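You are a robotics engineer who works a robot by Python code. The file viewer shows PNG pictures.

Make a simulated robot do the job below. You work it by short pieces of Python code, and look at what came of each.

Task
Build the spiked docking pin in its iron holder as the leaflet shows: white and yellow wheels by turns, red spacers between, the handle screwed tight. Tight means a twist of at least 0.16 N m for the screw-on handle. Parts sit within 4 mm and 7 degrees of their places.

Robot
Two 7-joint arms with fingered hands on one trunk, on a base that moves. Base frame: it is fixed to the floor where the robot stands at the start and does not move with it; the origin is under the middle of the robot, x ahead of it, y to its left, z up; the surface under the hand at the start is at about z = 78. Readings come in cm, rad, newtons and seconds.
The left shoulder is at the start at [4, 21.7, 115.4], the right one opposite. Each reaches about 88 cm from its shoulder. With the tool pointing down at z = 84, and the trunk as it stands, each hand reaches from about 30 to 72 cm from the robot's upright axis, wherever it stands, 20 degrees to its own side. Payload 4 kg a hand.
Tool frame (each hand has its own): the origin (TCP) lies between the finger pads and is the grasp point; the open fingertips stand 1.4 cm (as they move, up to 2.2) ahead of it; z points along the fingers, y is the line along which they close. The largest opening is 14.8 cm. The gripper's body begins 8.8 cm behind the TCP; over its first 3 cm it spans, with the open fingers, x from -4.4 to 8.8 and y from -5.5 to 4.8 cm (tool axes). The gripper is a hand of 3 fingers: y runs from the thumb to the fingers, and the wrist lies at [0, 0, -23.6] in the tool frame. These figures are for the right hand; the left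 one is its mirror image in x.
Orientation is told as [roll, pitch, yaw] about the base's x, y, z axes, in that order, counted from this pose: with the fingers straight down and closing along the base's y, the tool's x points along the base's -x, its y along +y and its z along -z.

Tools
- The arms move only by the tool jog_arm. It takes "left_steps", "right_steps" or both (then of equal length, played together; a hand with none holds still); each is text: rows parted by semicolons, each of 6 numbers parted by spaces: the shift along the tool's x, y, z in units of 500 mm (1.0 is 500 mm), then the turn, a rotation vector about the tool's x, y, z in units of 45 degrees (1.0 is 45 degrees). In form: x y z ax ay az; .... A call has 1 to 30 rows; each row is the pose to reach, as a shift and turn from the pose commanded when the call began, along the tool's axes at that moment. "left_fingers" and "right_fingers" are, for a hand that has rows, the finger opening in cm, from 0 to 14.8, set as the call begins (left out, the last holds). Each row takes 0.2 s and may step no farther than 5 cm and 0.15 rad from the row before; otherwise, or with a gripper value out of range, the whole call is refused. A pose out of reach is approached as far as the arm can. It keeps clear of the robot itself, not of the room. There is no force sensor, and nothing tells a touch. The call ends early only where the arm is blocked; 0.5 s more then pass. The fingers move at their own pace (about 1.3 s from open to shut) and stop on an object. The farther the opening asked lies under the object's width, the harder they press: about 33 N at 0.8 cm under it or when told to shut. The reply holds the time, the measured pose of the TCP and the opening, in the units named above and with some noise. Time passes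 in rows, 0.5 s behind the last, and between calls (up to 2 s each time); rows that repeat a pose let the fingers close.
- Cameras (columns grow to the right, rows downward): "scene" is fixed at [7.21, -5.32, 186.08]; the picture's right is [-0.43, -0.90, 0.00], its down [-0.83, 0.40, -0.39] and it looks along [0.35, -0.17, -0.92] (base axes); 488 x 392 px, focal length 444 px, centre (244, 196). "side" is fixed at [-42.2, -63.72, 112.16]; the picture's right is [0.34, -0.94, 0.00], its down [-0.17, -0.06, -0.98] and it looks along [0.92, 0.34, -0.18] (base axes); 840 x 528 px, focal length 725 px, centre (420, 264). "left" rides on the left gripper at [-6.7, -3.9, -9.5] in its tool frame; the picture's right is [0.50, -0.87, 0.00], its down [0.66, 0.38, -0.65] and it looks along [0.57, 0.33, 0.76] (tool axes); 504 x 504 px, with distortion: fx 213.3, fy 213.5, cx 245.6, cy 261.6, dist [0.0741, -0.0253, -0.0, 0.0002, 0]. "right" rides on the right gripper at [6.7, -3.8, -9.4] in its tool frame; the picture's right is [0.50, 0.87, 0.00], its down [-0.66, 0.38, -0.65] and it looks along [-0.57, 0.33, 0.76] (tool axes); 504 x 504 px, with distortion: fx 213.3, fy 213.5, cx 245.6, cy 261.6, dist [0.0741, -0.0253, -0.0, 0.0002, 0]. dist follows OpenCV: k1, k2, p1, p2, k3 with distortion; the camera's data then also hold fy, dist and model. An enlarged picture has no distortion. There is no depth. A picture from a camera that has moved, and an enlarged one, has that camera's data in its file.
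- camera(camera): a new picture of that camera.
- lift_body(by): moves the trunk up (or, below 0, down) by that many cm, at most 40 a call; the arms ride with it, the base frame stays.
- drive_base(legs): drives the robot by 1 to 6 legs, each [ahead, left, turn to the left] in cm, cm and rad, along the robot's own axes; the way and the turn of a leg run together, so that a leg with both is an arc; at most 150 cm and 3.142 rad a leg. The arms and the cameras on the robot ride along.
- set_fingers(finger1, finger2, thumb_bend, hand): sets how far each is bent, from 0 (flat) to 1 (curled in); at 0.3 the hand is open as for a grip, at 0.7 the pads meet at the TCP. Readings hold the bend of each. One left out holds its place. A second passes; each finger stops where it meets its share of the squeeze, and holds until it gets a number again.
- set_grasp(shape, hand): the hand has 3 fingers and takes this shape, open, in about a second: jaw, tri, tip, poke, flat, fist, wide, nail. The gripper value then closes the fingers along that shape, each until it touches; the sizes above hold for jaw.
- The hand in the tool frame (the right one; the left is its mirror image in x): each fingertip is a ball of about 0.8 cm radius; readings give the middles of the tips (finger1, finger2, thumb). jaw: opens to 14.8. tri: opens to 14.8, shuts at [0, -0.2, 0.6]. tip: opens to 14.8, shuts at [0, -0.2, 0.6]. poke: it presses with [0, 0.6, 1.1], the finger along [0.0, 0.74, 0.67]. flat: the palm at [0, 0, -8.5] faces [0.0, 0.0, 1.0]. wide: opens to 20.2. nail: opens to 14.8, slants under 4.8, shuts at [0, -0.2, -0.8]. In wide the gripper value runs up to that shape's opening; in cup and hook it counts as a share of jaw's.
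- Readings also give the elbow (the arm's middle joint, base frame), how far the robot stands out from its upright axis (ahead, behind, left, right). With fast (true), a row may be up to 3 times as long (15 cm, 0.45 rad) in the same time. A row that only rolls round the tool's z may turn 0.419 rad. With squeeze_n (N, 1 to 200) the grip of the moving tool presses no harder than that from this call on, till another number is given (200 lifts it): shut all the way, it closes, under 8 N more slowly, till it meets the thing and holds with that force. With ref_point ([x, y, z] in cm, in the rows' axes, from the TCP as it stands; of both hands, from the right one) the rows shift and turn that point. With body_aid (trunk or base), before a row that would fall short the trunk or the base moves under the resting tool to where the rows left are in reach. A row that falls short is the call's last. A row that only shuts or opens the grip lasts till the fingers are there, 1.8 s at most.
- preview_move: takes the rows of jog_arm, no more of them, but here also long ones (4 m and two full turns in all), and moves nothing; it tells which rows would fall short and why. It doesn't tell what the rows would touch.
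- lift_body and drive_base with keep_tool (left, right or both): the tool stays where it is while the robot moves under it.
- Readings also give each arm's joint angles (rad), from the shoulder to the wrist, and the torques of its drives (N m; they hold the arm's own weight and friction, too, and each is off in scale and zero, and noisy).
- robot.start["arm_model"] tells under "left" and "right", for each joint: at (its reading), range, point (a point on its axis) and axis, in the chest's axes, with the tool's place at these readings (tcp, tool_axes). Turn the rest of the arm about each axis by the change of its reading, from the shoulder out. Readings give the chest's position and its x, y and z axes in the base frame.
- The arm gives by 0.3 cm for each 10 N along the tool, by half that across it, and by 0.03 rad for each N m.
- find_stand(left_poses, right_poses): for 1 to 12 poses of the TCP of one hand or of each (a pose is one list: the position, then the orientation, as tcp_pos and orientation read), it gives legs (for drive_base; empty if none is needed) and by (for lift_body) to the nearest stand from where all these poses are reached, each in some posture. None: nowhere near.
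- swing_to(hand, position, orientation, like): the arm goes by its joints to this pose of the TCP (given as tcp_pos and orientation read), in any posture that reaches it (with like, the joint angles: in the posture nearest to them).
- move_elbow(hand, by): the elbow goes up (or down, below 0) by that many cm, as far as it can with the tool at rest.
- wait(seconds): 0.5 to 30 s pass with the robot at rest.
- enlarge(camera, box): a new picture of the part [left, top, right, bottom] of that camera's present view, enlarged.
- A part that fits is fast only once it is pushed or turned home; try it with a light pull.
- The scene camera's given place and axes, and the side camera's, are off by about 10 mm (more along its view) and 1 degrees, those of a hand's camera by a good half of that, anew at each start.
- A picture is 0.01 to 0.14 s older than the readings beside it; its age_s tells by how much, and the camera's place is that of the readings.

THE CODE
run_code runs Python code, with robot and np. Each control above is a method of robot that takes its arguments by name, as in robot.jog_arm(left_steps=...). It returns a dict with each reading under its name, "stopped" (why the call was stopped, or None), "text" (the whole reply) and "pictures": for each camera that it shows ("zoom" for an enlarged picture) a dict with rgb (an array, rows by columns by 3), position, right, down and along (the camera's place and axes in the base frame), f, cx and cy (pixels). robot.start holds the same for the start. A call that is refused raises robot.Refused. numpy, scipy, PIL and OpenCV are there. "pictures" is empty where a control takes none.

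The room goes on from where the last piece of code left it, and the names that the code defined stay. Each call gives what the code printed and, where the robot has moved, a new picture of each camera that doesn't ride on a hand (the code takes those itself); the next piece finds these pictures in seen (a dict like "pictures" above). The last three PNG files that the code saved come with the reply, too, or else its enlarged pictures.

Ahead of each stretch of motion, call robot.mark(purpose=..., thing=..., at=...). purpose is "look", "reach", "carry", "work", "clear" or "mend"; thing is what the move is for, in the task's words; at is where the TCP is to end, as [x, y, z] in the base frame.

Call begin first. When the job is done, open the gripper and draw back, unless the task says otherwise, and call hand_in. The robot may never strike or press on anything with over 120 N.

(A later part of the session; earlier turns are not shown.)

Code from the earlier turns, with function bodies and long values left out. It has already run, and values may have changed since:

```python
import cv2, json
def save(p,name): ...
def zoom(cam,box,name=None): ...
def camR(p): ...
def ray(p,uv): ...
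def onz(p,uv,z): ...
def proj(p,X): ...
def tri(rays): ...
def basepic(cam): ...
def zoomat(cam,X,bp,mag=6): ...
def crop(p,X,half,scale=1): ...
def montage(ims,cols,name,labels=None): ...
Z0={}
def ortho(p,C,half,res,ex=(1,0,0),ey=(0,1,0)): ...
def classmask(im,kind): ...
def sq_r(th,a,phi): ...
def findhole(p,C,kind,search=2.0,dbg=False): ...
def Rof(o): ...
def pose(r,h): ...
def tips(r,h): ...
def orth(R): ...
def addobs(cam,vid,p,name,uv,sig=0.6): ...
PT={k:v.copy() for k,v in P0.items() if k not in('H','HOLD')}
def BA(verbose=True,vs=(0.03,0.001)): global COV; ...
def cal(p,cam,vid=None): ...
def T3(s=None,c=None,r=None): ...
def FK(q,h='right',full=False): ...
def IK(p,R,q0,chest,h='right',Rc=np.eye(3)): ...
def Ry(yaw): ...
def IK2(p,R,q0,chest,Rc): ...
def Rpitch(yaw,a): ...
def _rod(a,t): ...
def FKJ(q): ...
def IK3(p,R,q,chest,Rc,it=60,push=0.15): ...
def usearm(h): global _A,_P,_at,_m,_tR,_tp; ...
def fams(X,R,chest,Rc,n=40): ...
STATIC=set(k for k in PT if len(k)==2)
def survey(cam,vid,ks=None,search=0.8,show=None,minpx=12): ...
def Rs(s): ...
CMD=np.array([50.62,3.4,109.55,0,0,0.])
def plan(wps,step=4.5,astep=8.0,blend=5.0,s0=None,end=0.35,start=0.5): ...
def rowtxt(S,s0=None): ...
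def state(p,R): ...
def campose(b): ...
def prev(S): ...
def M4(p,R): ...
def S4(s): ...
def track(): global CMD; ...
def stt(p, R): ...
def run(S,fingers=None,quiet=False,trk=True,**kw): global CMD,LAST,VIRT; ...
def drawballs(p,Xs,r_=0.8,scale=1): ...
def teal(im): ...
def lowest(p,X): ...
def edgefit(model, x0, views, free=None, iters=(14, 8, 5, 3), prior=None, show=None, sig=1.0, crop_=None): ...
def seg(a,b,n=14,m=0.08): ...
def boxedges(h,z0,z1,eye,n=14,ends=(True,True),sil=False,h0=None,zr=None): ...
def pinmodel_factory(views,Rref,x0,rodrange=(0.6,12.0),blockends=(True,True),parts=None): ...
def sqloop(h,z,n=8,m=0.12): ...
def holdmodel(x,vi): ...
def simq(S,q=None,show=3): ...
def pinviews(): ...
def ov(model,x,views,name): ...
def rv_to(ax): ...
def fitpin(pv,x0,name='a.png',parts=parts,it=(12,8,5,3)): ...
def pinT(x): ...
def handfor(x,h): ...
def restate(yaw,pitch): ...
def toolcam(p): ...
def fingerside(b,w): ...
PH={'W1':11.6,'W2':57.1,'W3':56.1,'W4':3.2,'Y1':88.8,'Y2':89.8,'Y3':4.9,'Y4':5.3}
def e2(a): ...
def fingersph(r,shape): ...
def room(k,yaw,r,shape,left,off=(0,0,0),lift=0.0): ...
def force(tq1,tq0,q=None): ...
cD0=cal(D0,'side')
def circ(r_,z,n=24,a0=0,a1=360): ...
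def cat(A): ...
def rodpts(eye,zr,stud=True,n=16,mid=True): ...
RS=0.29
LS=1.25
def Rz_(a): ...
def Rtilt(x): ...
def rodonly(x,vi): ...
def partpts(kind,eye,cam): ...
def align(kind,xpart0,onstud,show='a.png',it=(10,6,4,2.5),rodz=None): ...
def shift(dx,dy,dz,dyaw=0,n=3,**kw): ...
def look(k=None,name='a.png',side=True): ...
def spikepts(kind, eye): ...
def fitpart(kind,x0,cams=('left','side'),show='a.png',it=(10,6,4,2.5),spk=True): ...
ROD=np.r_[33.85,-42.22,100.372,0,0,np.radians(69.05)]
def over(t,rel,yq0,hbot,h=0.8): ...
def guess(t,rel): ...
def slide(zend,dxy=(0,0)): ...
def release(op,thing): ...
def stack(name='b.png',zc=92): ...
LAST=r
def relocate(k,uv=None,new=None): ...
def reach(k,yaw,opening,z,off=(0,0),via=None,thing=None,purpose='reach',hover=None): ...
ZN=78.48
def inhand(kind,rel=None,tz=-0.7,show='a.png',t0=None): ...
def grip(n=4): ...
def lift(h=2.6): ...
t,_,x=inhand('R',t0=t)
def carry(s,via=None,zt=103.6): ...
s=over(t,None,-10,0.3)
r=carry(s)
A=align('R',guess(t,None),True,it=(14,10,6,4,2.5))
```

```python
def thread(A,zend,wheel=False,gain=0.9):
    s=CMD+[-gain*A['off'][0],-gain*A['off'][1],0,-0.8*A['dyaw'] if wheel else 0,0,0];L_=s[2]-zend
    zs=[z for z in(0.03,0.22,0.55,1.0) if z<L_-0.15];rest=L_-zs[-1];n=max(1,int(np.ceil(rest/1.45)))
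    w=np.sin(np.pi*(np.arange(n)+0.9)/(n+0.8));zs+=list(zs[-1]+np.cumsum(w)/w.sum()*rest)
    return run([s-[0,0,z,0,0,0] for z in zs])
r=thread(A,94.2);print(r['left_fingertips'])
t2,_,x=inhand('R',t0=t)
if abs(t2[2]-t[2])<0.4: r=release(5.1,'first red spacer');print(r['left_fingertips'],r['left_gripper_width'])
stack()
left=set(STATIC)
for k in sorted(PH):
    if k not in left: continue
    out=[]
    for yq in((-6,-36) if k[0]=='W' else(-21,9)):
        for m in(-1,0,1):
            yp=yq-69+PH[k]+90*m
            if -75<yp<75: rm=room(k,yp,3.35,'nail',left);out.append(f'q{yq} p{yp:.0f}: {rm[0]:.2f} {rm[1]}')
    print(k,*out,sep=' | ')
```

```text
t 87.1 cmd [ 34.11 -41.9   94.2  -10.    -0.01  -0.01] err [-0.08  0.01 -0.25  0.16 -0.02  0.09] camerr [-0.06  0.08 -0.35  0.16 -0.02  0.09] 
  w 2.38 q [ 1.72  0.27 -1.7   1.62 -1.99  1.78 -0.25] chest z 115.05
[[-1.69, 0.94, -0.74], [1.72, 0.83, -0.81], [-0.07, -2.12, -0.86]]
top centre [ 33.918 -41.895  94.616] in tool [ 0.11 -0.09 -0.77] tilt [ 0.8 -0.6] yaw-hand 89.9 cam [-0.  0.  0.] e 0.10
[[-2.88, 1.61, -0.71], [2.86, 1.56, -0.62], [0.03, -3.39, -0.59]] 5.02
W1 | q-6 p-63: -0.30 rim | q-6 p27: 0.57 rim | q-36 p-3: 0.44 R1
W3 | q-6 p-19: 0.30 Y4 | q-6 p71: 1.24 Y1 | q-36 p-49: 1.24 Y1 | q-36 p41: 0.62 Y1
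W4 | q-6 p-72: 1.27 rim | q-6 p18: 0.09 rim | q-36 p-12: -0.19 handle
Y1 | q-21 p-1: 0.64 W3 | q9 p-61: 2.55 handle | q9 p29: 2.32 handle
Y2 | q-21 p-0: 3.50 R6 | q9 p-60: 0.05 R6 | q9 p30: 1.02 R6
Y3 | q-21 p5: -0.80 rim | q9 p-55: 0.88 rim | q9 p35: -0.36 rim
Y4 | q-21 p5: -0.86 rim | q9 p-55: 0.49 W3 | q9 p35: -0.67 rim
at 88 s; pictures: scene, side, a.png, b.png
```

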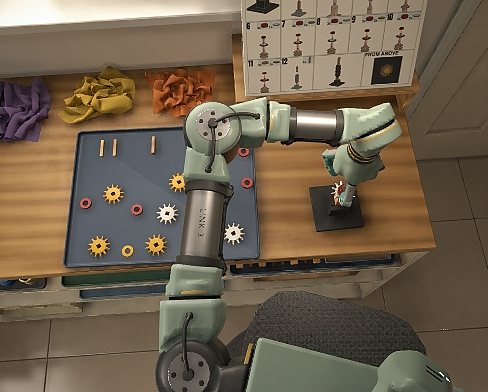

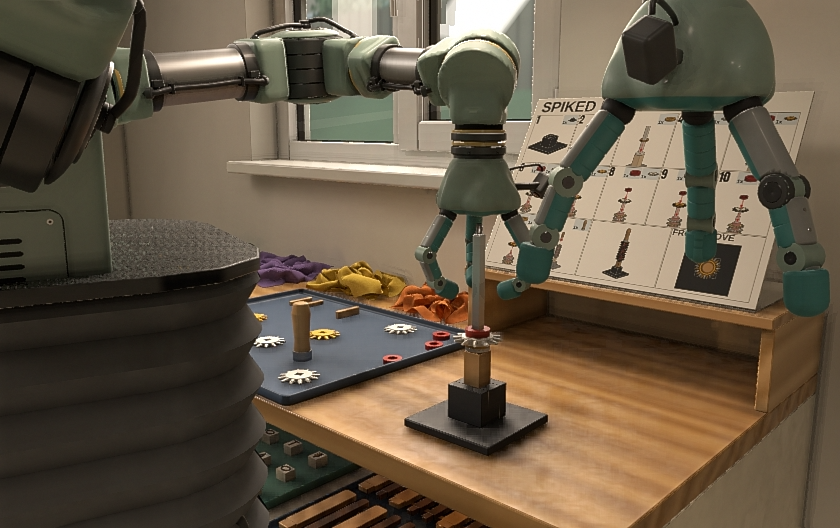

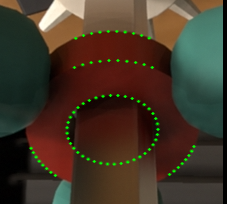

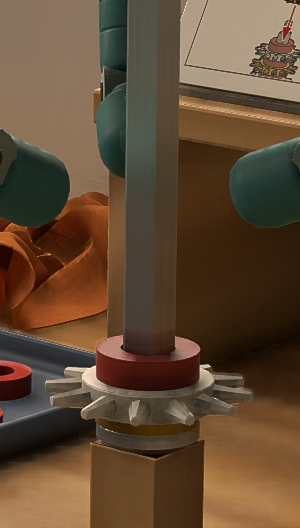

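```python
def centre(k,z,off=(0,0),thr=0.07):
    # from the hover: measure the part against the tool axis and finish the descent
    b=cal(basepic('left'),'left');zl=zoomat('left',PT[k],b,3.2);pc_,Rc_=campose(zl);cz=cal(zl,'left')
    x0=np.r_[PT[k],0,0,np.radians(PH.get(k,0))]
    x,t=fitpart(k[0],x0,cams=('left',),it=(16,10,6,4,2.5),show=None)
    pl=x[:3];d=(pl-pc_)[:2]+off;hz=pc_[2]-pl[2]+(PT[k][2])
    print('centre: d',d.round(2),'true z %.2f cmd z %.2f'%(hz,CMD[2]))
    if np.linalg.norm(d)>0.8 or abs(hz-CMD[2])>0.5: print('doubtful');return None
    s=CMD+[d[0],d[1],0,0,0,0];dz=z-hz
    return run([s+[0,0,dz*a,0,0,0] for a in(0.45,0.8,1)],trk=False)
r=reach('Y1',-1.2,None,78.58,thing='first yellow wheel',hover=2.0)
r=centre('Y1',78.62);print(r['left_fingertips'])
z1=look('Y1','b.png')
```

```text
t 92.6 cmd [58.25 -9.4  80.58 -1.2   0.    0.  ] err [ 0.05  0.    0.01  0.06 -0.   -0.  ] camerr [ 0.01  0.13 -0.07  0.09  0.05 -0.02] 
  w 5.03 q [ 1.54  1.13 -1.89  1.66 -2.04  1.46 -0.76] chest z 114.96
top centre [58.363 -9.215 79.427] in tool [-0.11  0.06  1.08] tilt [-0.1  0.2] yaw-hand 0.0 cam [-0.  0. -0.] e 0.32
centre: d [0.11 0.06] true z 80.34 cmd z 80.58
t 93.8 cmd [58.36 -9.34 78.86 -1.2   0.   -0.  ] err [-0.15 -0.14  0.01  0.05 -0.   -0.  ] camerr [ 0.04 -0.07 -0.05  0.17  0.08 -0.03] 
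  w 5.03 q [ 1.5   1.11 -1.88  1.64 -2.04  1.42 -0.75] chest z 114.96
[[-2.88, 1.61, -0.71], [2.86, 1.56, -0.62], [0.03, -3.39, -0.59]]
hole in tool [ 0.12  0.12 -0.44] r 0.527 phi-yaw 0.0
at 94 s; pictures: scene, side, b.png
```

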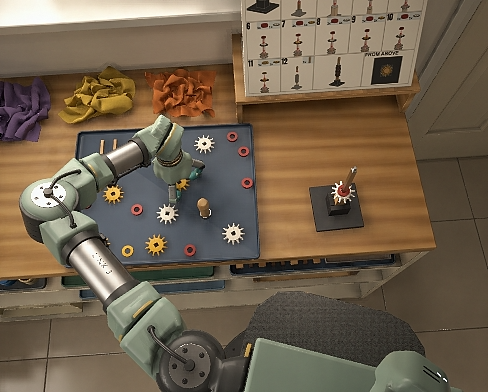

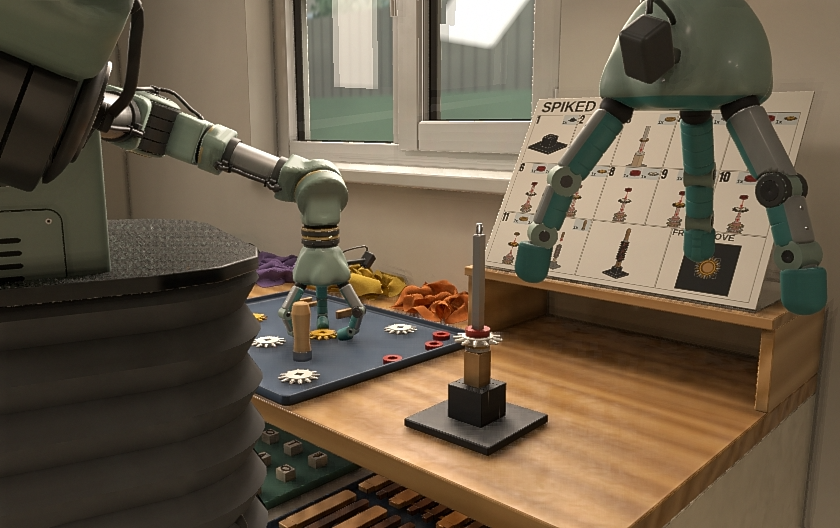

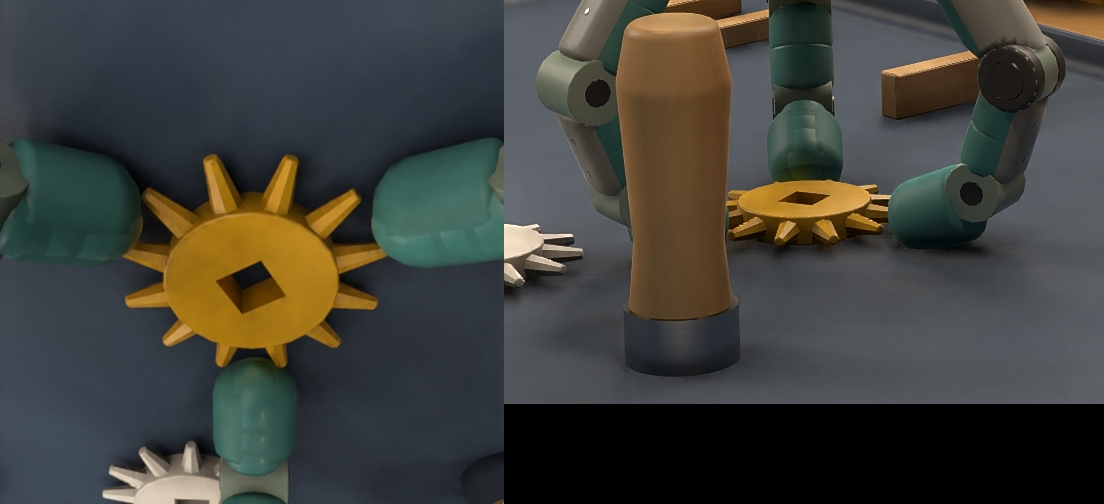

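```python
def wheelpts(d,kind,eye):
    hs,rw,w1,w2,rt=d;A=[sqloop(hs,0,10,0.1),circ(rw,0,40)];a0=0 if kind=='W' else 15
    for i in range(12):
        u=e2(a0+30*i);v=eye-(u*2.4+[0,0,-0.4]);nrm=np.cross(u,v);nrm/=np.linalg.norm(nrm)
        for sgn in(-1,1): A.append(seg(u*2.15+[0,0,-0.4]+sgn*nrm*w1,u*2.62+[0,0,-0.4]+sgn*nrm*w2,2,0))
    return cat(A)
res=[]
for k,src,vid in(('W3',Z0['left','W3'],'left0'),('Y2',Z0['left','Y2'],'left0'),('Y4',Z0['left','Y4'],'left0')):
    v=cal(src,'left',vid);eye=Rz_(np.radians(PH[k])).T@(v['position']-PT[k])
    def mod(x,vi):
        P,T=wheelpts(x[3:],k[0],eye);R=Rz_(x[2]);return P@R.T+[x[0],x[1],PT[k][2]],T@R.T
    x,e=edgefit(mod,np.r_[PT[k][:2],np.radians(PH[k]),0.525,1.75,0.24,0.15,2.8],[v],free=[0,1,2,3,4,5,6],iters=(5,3,2));print(k,x[3:],e);res.append(x[3:])
WD=np.mean(res,0);RW=WD[1]
def spikepts(kind,eye):
    P,T=wheelpts(WD,kind,eye);return P[80:],T[80:]
x,t=fitpart('Y',np.r_[PT['Y1'],0,0,np.radians(PH['Y1'])],cams=('left',),show='a.png')
x,t=fitpart('Y',np.r_[PT['Y1'],0,0,np.radians(PH['Y1'])],cams=('left','side'),show='a.png')
```

```text
W3 [0.518 1.771 0.254 0.166 2.8  ] 0.16377123440270708
Y2 [0.519 1.779 0.25  0.169 2.8  ] 0.1462231427567502
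Y4 [0.514 1.788 0.25  0.17  2.8  ] 0.1477192564813473
top centre [58.291 -9.295 79.269] in tool [ 0.1   0.11 -0.46] tilt [0.1 0.1] yaw-hand 0.0 cam [ 0.  0. -0.] e 0.24
top centre [58.337 -9.362 79.229] in tool [ 0.08  0.1  -0.49] tilt [0. 0.] yaw-hand 90.0 cam [-0.02  0.05  0.07] e 0.34
at 94 s; pictures: a.png
```

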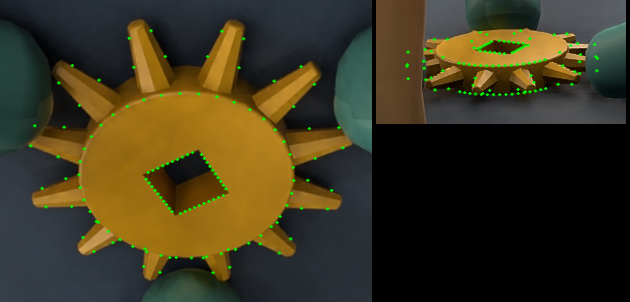

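```python
v=Rs(CMD)@t
r=run([CMD+[0.7*v[0],0.7*v[1],-0.25,0,0,0]],trk=False)
grip(4);t,rel,x=inhand('Y',rel=0,t0=np.array([0,0,-0.7]),show='b.png')
robot.mark(purpose='carry',thing='first yellow wheel onto the pin',at=[33.9,-42.1,94.3])
lift();t,rel,x=inhand('Y',rel=rel,t0=t);look(None,'c.png')
```

```text
t 94.6 cmd [58.3  -9.27 78.61 -1.2   0.   -0.  ] err [ 0.01 -0.13  0.05  0.05 -0.   -0.  ] camerr [-0.05 -0.1   0.07  0.14 -0.03 -0.07] 
  w 5.03 q [ 1.5   1.11 -1.88  1.64 -2.04  1.41 -0.74] chest z 114.96
w 3.95 [[-2.34, 1.38, -0.7], [2.57, 1.48, -0.79], [0.1, -2.94, -0.81]]
top centre [58.121 -9.373 79.255] in tool [ 0.12 -0.02 -0.63] tilt [0.  0.2] yaw-hand 0.1 cam [-0.  0.  0.] e 0.31
lifted w 3.58 [[-2.21, 1.01, -0.43], [2.23, 0.97, -0.53], [0.0, -3.33, -0.72]]
top centre [57.843 -9.189 81.042] in tool [0.37 0.19 0.18] tilt [-7.3  5.2] yaw-hand 1.4 cam [ 0. -0.  0.] e 0.25
at 97 s; pictures: scene, side, b.png, a.png, c.png
```

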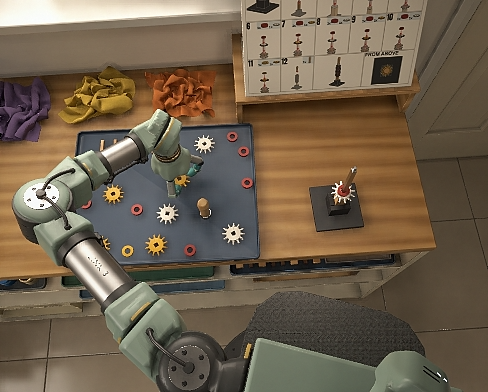

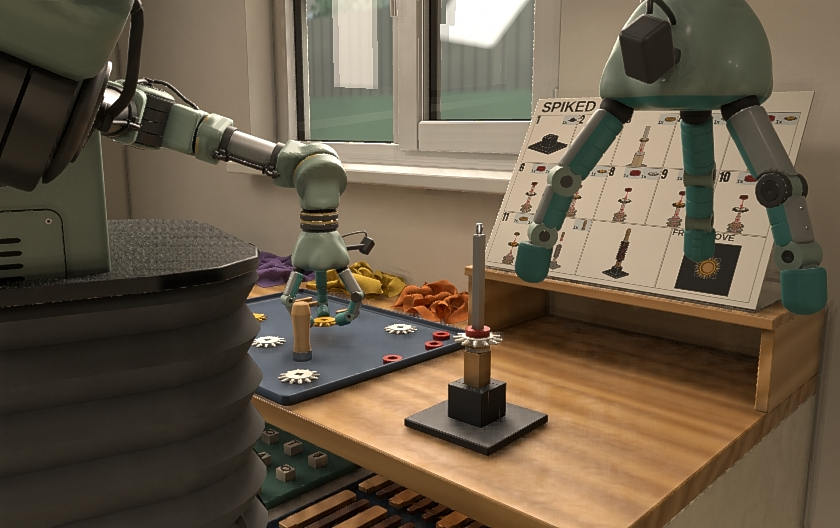

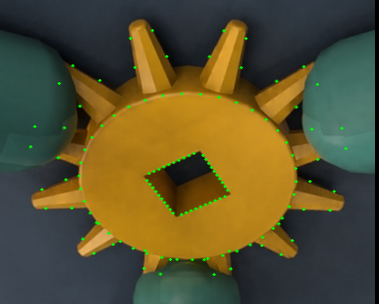

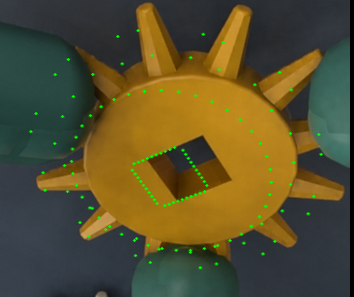

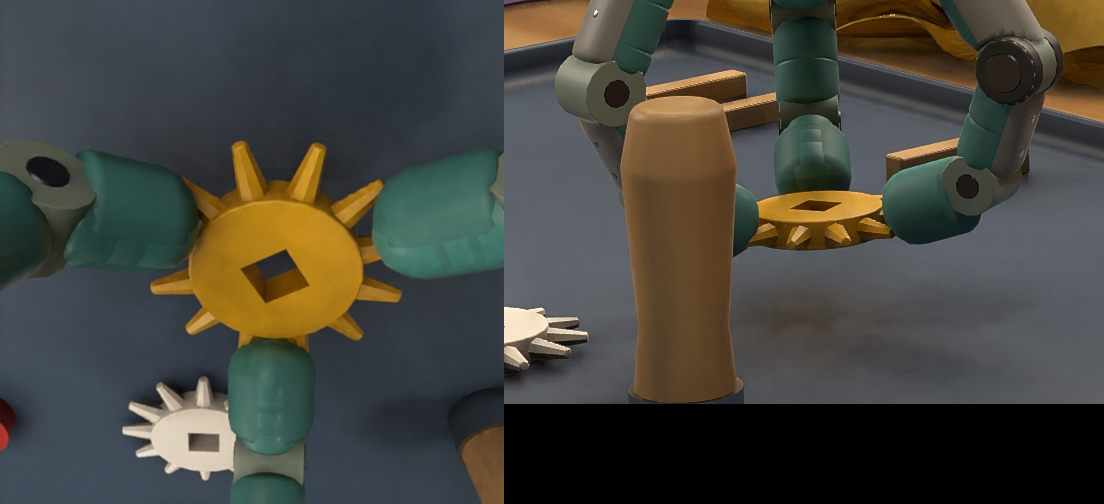

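```python
def inhand(kind,rel=None,tz=-0.7,show='a.png',t0=None,cams=('left',),tilt0=(0,0)):
    b=basepic('left');pc_,Rc_=campose(b);t0=np.array([0,0,tz]) if t0 is None else t0;X=pc_+Rc_@t0;ya=np.radians(CMD[3]+(rel or 0))
    try:
        o=findhole(cal(zoomat('left',X,cal(b,'left'),3.2),'left'),X,kind,1.2)
        if o and o['n']>80 and o['err']<0.03:
            X=o['X']
            if kind in'WY': ya+=(o['phi']-ya+np.pi/4)%(np.pi/2)-np.pi/4
    except Exception: pass
    x,t=fitpart(kind,np.r_[X,tilt0,ya],cams=cams,it=(10,8,6,4,2.5),show=show)
    global RIN
    RIN=Rc_.T@Rtilt(x[3:6])
    return t,(np.degrees(x[5])-state(pc_,Rc_)[3])%90,x
t,rel,x=inhand('Y',rel=0,t0=np.array([0,-0.4,-0.4]),cams=('left','side'))
t1,rel1,x1=inhand('Y',rel=0,t0=np.array([0,-0.4,-0.4]),show=None)
```

```text
top centre [58.121 -9.744 81.448] in tool [ 0.11 -0.35 -0.21] tilt [-1.7  1. ] yaw-hand 90.0 cam [-0.03  0.01 -0.02] e 0.29
top centre [58.072 -9.724 81.403] in tool [ 0.12 -0.33 -0.18] tilt [-1.6  1. ] yaw-hand 89.9 cam [0. 0. 0.] e 0.19
at 97 s; pictures: a.png
```

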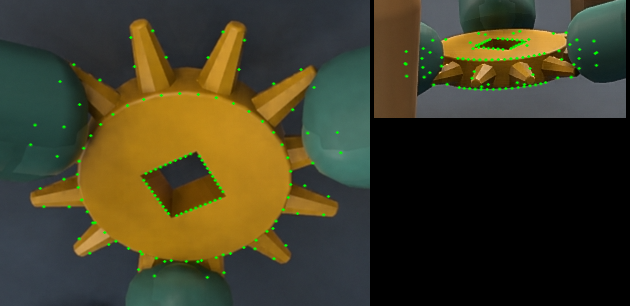

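```python
r=run(plan([[56,-15,84.5,-4],[52,-21,88,-7]],blend=3,step=3.5,start=0.3));print(r['left_fingertips'])
t,rel,x=inhand('Y',rel=rel,t0=t,cams=('left','side'),tilt0=x[3:5])
```

```text
t 98.6 cmd [ 52. -21.  88.  -7.   0.   0.] err [-0.07 -0.11 -0.07 -0.04  0.18  0.01] camerr [-0.08 -0.07  0.11 -0.1   0.13 -0.02] 
  w 2.87 q [ 1.66  0.9  -1.82  1.77 -2.05  1.66 -0.62] chest z 114.95
[[-2.11, 0.7, -0.15], [2.13, 0.77, -0.13], [0.01, -3.4, -0.55]]
top centre [ 51.705 -21.834  88.272] in tool [ 0.15 -0.55  0.1 ] tilt [-3.5  1.7] yaw-hand 0.3 cam [-0.01  0.23 -0.27] e 0.28
at 99 s; pictures: scene, side, a.png
```

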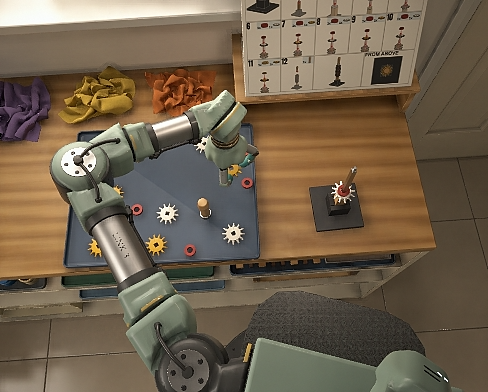

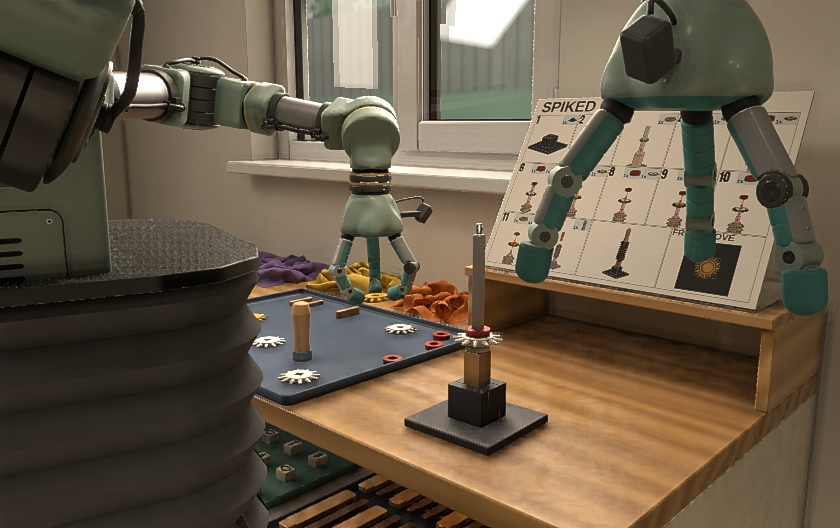

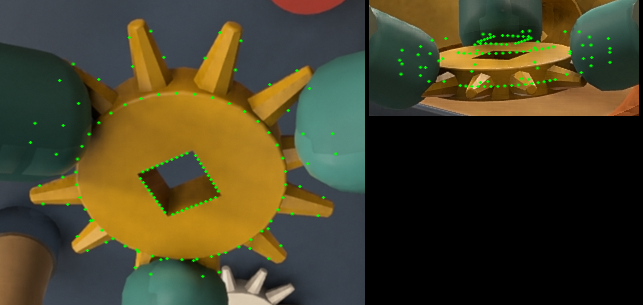

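```python
zs=zoomat('side',CMD[:3],cD0,6);TP=tips(LAST,'left')
i1=cv2.resize(zs['rgb'][170:360,250:600],None,fx=3,fy=3,interpolation=cv2.INTER_CUBIC)
zl=zoom('left',[160,170,340,350]);montage([i1,zl['rgb']],2,'a.png')
t1,rel1,x1=inhand('Y',rel=0,t0=t,show=None,tilt0=x[3:5]);print(LAST['left_bend'])
```

```text
top centre [ 51.695 -21.6    88.004] in tool [ 0.15 -0.55  0.1 ] tilt [-3.5  1.7] yaw-hand 0.3 cam [-0. -0. -0.] e 0.22
[0.65, 0.65, 0.48]
at 99 s; pictures: none, as the robot has not moved
```

View /workdir/runs/start0/a.png

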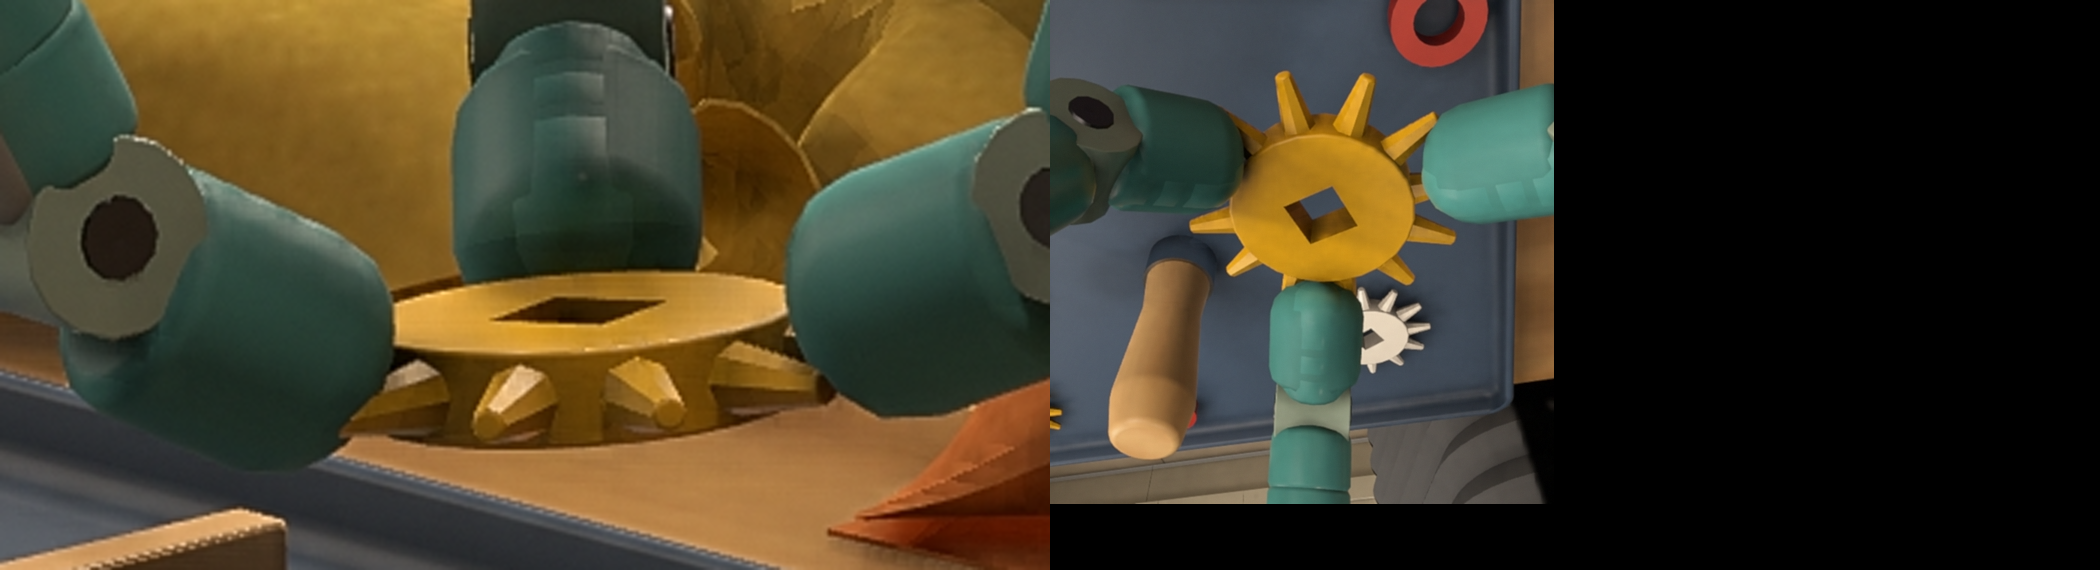

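```python
r=run([CMD+np.array([-1.0,-0.8,0.8,-0.7,0,0])*a for a in(0.3,0.7,1.1,1.4,1.5)],fingers=3.25);print(r['left_fingertips'],r['left_bend'])
t,rel,x=inhand('Y',rel=0,t0=t1,tilt0=x1[3:5])
```

```text
t 100.1 cmd [ 50.5  -22.2   89.2   -8.04   0.01   0.  ] err [-0.03  0.04 -0.08 -0.04  0.11 -0.09] camerr [-0.06 -0.17 -0.04  0.04  0.24 -0.15] 
  w 4.15 q [ 1.69  0.87 -1.81  1.8  -2.04  1.69 -0.6 ] chest z 114.95
[[-2.31, 1.23, -0.69], [2.36, 1.13, -0.66], [-0.02, -3.02, -0.73]] [0.64, 0.64, 0.51]
top centre [ 50.316 -22.429  89.613] in tool [ 0.11 -0.08 -0.45] tilt [-0.2  0.6] yaw-hand 89.8 cam [-0.  0.  0.] e 0.21
at 100 s; pictures: scene, side, a.png
```

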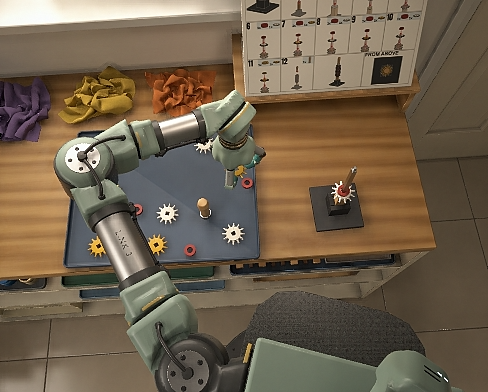

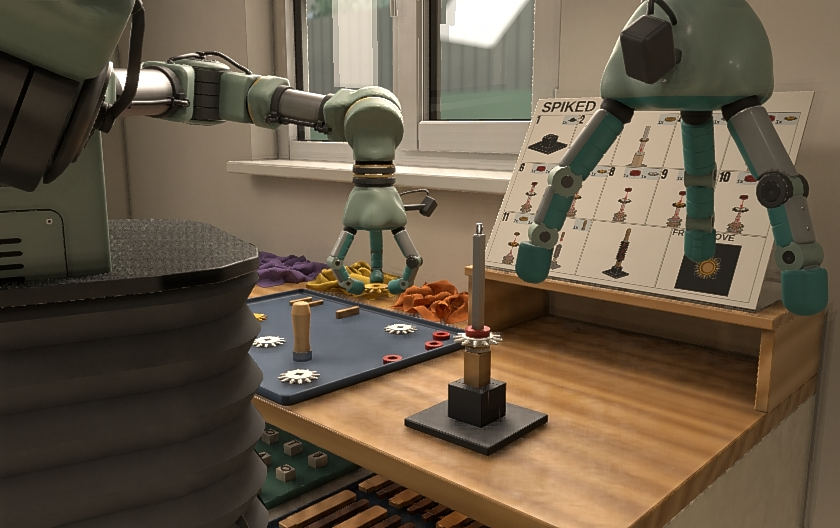

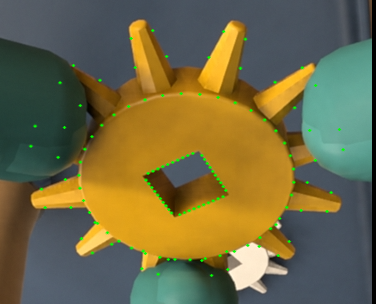

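```python
ROD[:2]=[33.88,-42.2];KOFF=np.array([-0.12,-0.15])
s=over(t,rel,-21,1.25+0.5);print(s)
r=carry(s,zt=104.6);print(r['left_fingertips'])
t,rel,x=inhand('Y',rel=rel,t0=t,show=None)
A=align('Y',x[:6],False,it=(14,10,6,4,2.5))
```

```text
[ 34.129 -42.016 102.469 -20.775   0.      0.   ]
t 103.5 cmd [ 34.13 -42.02 102.47 -20.78   0.     0.  ] err [ 0.07 -0.03  0.07 -0.19 -0.17 -0.2 ] camerr [ 0.07 -0.13  0.06 -0.07 -0.01 -0.09] 
  w 4.15 q [ 1.88  0.26 -1.67  1.56 -1.88  1.88 -0.54] chest z 115.07
[[-2.31, 1.23, -0.69], [2.36, 1.13, -0.66], [-0.02, -3.02, -0.73]]
top centre [ 34.032 -42.145 102.914] in tool [ 0.16 -0.06 -0.38] tilt [-0.3  0.4] yaw-hand 89.8 cam [0. 0. 0.] e 0.20
part-rod xy [ 0.105 -0.038] top above shoulder 2.58 tilt [-0.9  0.5] dyaw 0.1 | rod [ 33.923 -42.187 100.356] [-0.01  0.02 69.2 ] cam [0.05 0.01 0.07] e 0.22
at 104 s; pictures: scene, side, a.png
```

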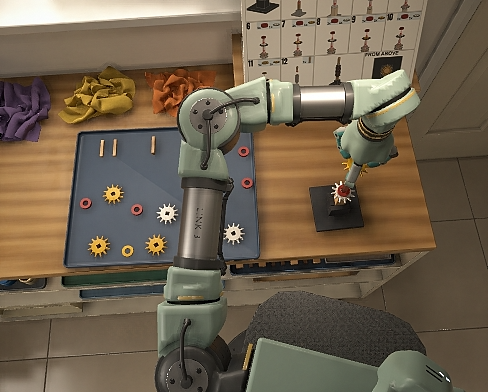

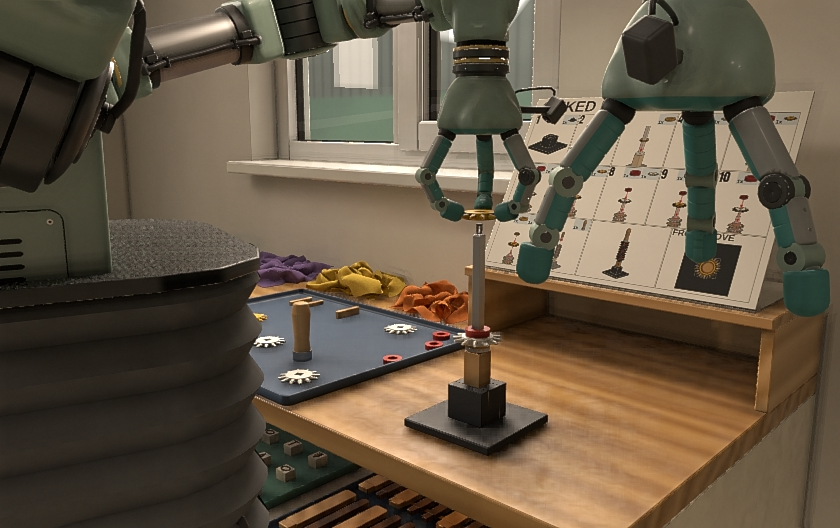

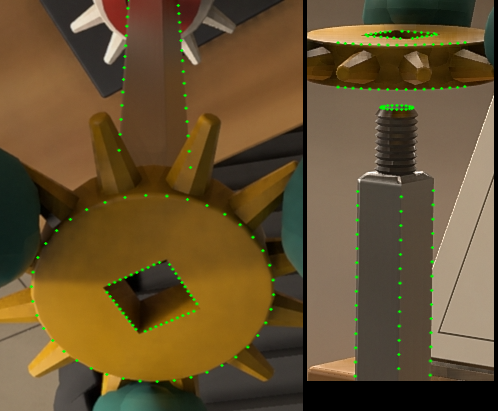

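```python
def onstud(A,kind,g=0.5):
    d=np.r_[-g*A['off'],1.03-A['h']];shift(*d,quiet=True);x0=A['x'][:6].copy();x0[:3]+=d
    return align(kind,x0,True)
A=onstud(A,'Y')
assert np.linalg.norm(A['off'])<0.25 and abs(A['dyaw'])<3 and 0.8<A['h']<1.3
r=thread(A,94.2,wheel=True);print(r['left_fingertips'])
t2,_,x=inhand('Y',rel=rel,t0=t,show='b.png')
```

```text
part-rod xy [0.004 0.04 ] top above shoulder 0.99 tilt [-0.6 -0. ] dyaw -0.4 | rod [ 33.886 -42.194 100.373] [-0.03 -0.17 69.18] cam [ 0.02 -0.02  0.  ] e 0.25
t 106.4 cmd [ 34.07 -42.03  94.2  -20.45  -0.     0.  ] err [-0.15  0.01 -0.04  0.07 -0.15  0.05] camerr [-0.16  0.05 -0.01  0.06 -0.17  0.01] 
  w 4.15 q [ 1.74  0.26 -1.72  1.62 -1.96  1.76 -0.42] chest z 115.07
[[-2.31, 1.23, -0.69], [2.36, 1.13, -0.66], [-0.02, -3.02, -0.73]]
top centre [ 33.764 -41.995  94.592] in tool [ 0.13 -0.07 -0.4 ] tilt [0.3 0.1] yaw-hand 89.7 cam [ 0.  0. -0.] e 0.27
at 106 s; pictures: scene, side, a.png, b.png
```

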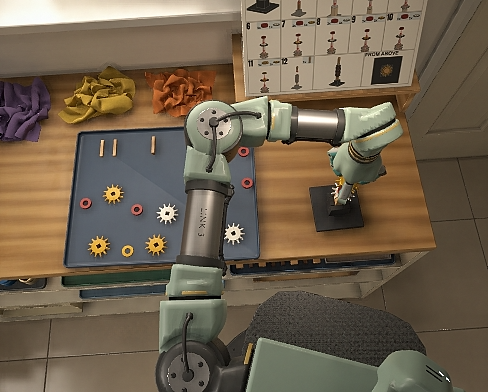

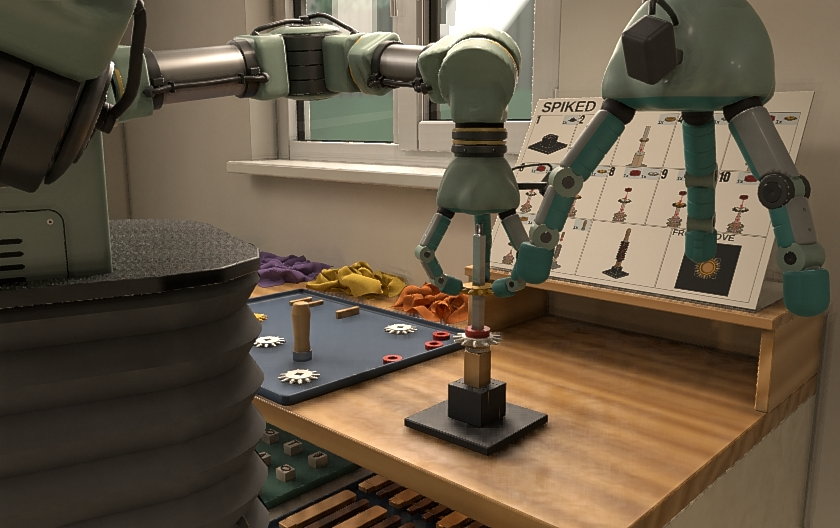

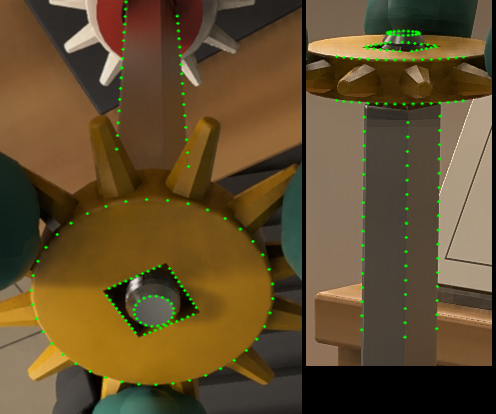

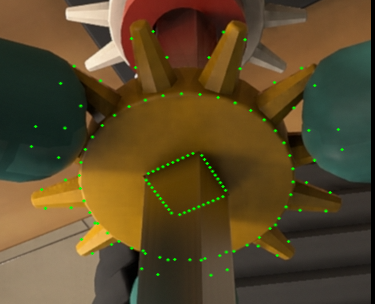

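```python
r=release(5.2,'first yellow wheel');stack();STATIC.discard('Y1');left=set(STATIC)
def bestyaw(k,r_,pref=-10,ys=range(-66,50,2),cap=0.9,**kw):
    y=max(ys,key=lambda y:min(room(k,y,r_,'nail',left,**kw)[0],cap)-0.004*abs(y-pref));print(k,'yaw',y,room(k,y,r_,'nail',left,**kw));return y
y=bestyaw('R5',2.8)
r=reach('R5',y,4.0,ZN,thing='second red spacer');print(r['left_fingertips'])
t,_,x=inhand('R',show=None)
assert np.linalg.norm(t[:2])<0.45 and -0.95<t[2]<-0.6
grip(4);robot.mark(purpose='carry',thing='second red spacer onto the pin',at=[34.0,-42.0,94.2])
lift();t,_,x=inhand('R',t0=t)
```

```text
R5 yaw 26 (np.float64(0.9105713934752704), 'Y2')
t 111.6 cmd [56.18  3.31 78.48 26.    0.    0.  ] err [-0.02  0.07 -0.12 -0.18  0.23  0.07] camerr [ 0.12  0.2   0.03 -0.12  0.36 -0.02] 
  w 3.99 q [ 1.52  1.43 -1.94  1.78 -2.06  1.37 -0.42] chest z 115.02
[[-2.36, 1.5, -0.91], [2.47, 1.29, -0.79], [0.07, -2.85, -0.78]]
top centre [56.23   3.381 79.325] in tool [ 0.13 -0.09 -0.82] tilt [-0.1  0.3] yaw-hand 0.0 cam [ 0. -0.  0.] e 0.13
w 2.69 [[-1.75, 1.11, -0.89], [1.67, 1.04, -0.82], [0.04, -2.15, -0.85]]
lifted w 2.42 [[-1.64, 0.78, -0.77], [1.64, 1.01, -0.84], [0.04, -2.15, -0.85]]
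top centre [56.162  3.304 81.892] in tool [ 0.07 -0.11 -0.86] tilt [-0.1 -0.2] yaw-hand 90.0 cam [ 0. -0.  0.] e 0.10
at 114 s; pictures: scene, side, b.png, a.png
```

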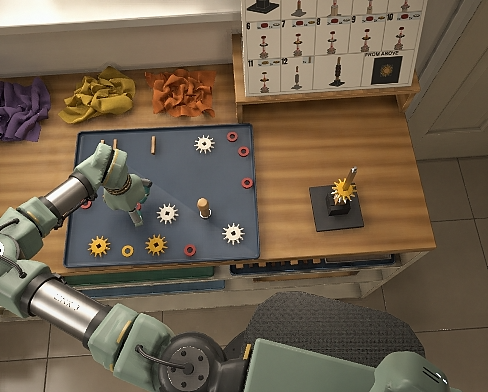

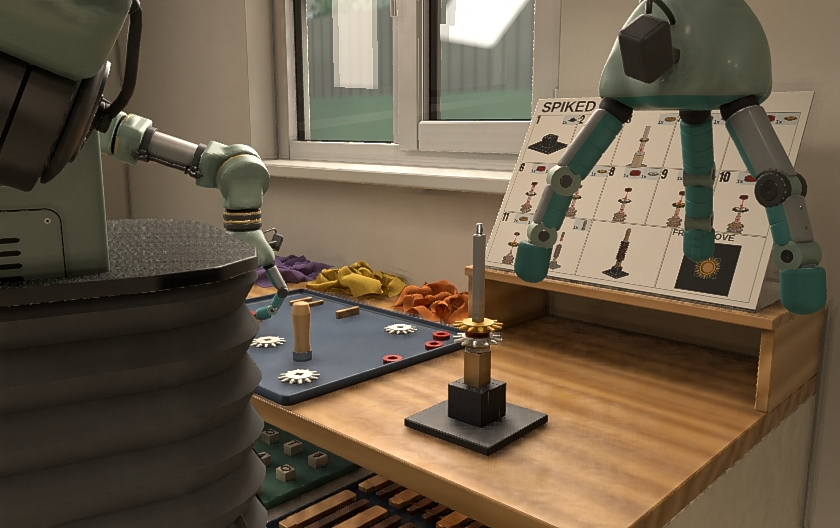

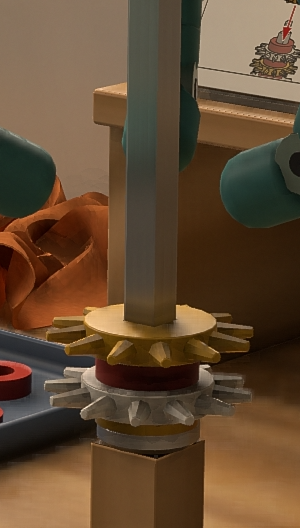

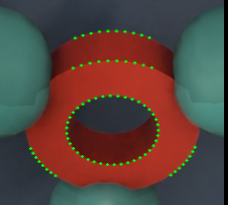

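```python
STK=87.57+0.4+0.8*3
def align(kind,xpart0,onstud,show='a.png',it=(10,6,4,2.5)):
    b=basepic('left');cb=cal(b,'left')
    zl=cal(zoomat('left',xpart0[:3]-[0,0,1.2],cb,3.6),'left');zs=cal(zoomat('side',xpart0[:3]-[0,0,1.5],cD0,6),'side');vs=[zl,zs]
    x0=np.r_[xpart0,ROD,0,0,0]
    ep=[Rtilt(x0[3:6]).T@(v['position']-x0[:3]) for v in vs];er=[Rtilt(x0[9:12]).T@(v['position']-x0[6:9]) for v in vs]
    pp=[partpts(kind,ep[i],c) for i,c in enumerate(('left','side'))]
    zb=min(xpart0[2]-ROD[2]-1.3,-0.3);zlo=STK-ROD[2]+0.35;zh=min(xpart0[2]-ROD[2]-(4.2 if kind in'WY' else 3),-0.5)
    def rp_(i,a,b_,stud,mid):
        if a-b_>0.3: return rodpts(er[i],(a,b_),stud=stud,mid=mid,n=int(np.clip((a-b_)*5,4,16)))
        return circ(RS,LS,20) if stud else (np.zeros((0,3)),np.zeros((0,3)))
    rp=[rp_(0,zh,zlo,onstud,False),rp_(1,zb,max(zlo,zb-4),True,True)]
    def model(x,vi):
        R1_=Rtilt(x[3:6]);R2_=Rtilt(x[9:12]);P=np.vstack([pp[vi][0]@R1_.T+x[:3],rp[vi][0]@R2_.T+x[6:9]]);T=np.vstack([pp[vi][1]@R1_.T,rp[vi][1]@R2_.T])
        return (P+x[12:15] if vi==0 else P),T
    def prior(x): return np.r_[x[12:15]/0.15,(x[6:9]-ROD[:3])/[0.08,0.1,0.05],(x[9:11]-ROD[3:5])/0.005,(x[11]-ROD[5])/0.02,x[3:5]/0.05,(x[5]-x0[5])/(0.1 if kind in'WY' else 1e-3)]
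    x,e=edgefit(model,x0,vs,iters=it,prior=prior,show=show,crop_=30)
    ax=Rtilt(x[9:12])[:,2];c=x[:3]-Rtilt(x[3:6])[:,2]*{'B':0.2}.get(kind,0.4);on=x[6:9]+ax*(c[2]-x[8])/ax[2]
    dy=(np.degrees(x[5]-x[11])+45)%90-45
    print('part-rod xy',(c-on)[:2].round(3),'top above shoulder %.2f'%(x[2]-x[8]),'tilt',np.degrees(x[3:5]).round(1),'dyaw %.1f'%dy,'| rod',x[6:9],np.degrees(x[9:12]).round(2),'cam',x[12:15].round(2),'e %.2f'%e)
    return dict(x=x,off=(c-on)[:2],h=x[2]-x[8],dyaw=dy,tilt=np.degrees(x[3:5]),e=e)
def zend(t,h=0.8): return max(94.2,STK+h+t[2]+0.45)
def place_ring(t,yq=-10):
    global STK
    r=carry(over(t,None,yq,0.3));assert 2.0<r['left_gripper_width']<2.9
    t,_,x=inhand('R',t0=t,show=None);A=align('R',x[:6],True)
    assert np.linalg.norm(A['off'])<0.35 and 0.85<A['h']<1.4 and np.abs(A['tilt']).max()<4
    r=thread(A,zend(t));t2,_,x=inhand('R',t0=t,show=None);assert abs(t2[2]-t[2])<0.3 and r['left_gripper_width']>2.0
    STK+=0.8
place_ring(t);release(5.05,'second red spacer');STATIC.discard('R5');left=set(STATIC);stack()
```

```text
t 118.7 cmd [ 34.09 -41.96 100.62 -10.     0.     0.  ] err [-0.11 -0.12  0.93 -0.2  -0.14  0.14] camerr [ 0.02 -0.13  0.77 -0.23 -0.19  0.19] 
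  w 0.0 q [ 1.86  0.26 -1.67  1.57 -1.9   1.88 -0.34] chest z 115.13
Traceback (most recent call last):
  File "code81", line 31, in <module>
    place_ring(t);release(5.05,'second red spacer');STATIC.discard('R5');left=set(STATIC);stack()
    ~~~~~~~~~~^^^
  File "code81", line 26, in place_ring
    r=carry(over(t,None,yq,0.3));assert 2.0<r['left_gripper_width']<2.9
                                        ^^^^^^^^^^^^^^^^^^^^^^^^^^^^^^^
AssertionError
at 119 s; pictures: scene, side
```

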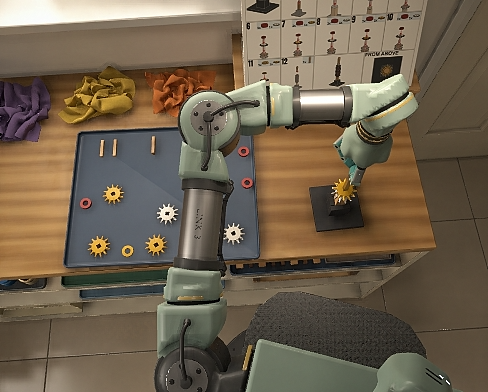

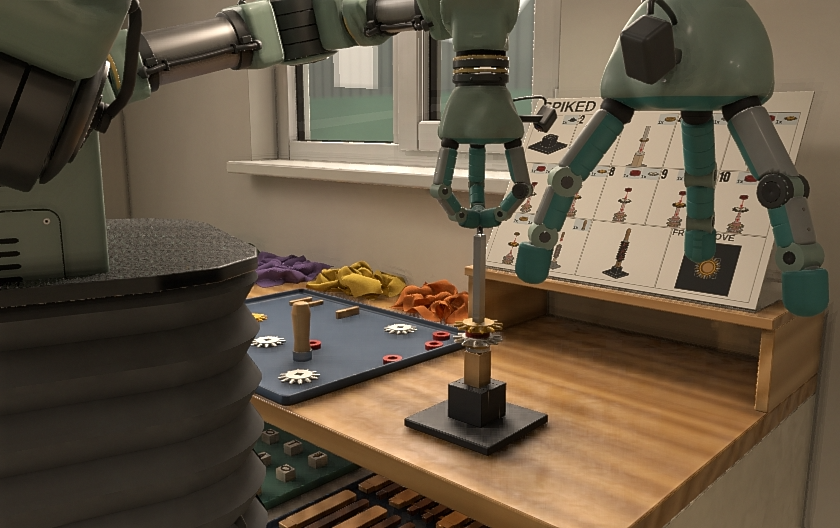

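```python
zs=zoom('side',[275,315,355,365]);X=onz(cal(zs,'side'),(420,290),79.255);print(X)
cR=cal(basepic('right'),'right','right1');zr=zoomat('right',X,cR,6);bl=basepic('left');zl=zoomat('left',X,cal(bl,'left'),5)
montage([zs['rgb'][100:450,150:650],zr['rgb'],zl['rgb']],3,'a.png')
for c,z,v in(('side',zs,None),('right',zr,'right1'),('left',zl,None)):
    try: print(c,findhole(cal(z,c,v),X,'R',2.5))
    except Exception as e: print(c,e)
```

```text
[ 52.853 -10.901  79.255]
side {'X': array([ 52.541, -10.548,  79.255]), 'r': np.float64(0.7308534811590803), 'phi': 0, 'err': 0.0030373589185925254, 'n': 72}
right {'X': array([ 52.729, -10.314,  79.255]), 'r': np.float64(0.7370149256274668), 'phi': 0, 'err': 0.0029958053772211057, 'n': 120}
left {'X': array([ 52.528, -10.538,  79.255]), 'r': np.float64(0.7228751571917817), 'phi': 0, 'err': 0.0024382940846309764, 'n': 68}
at 119 s; pictures: a.png
```

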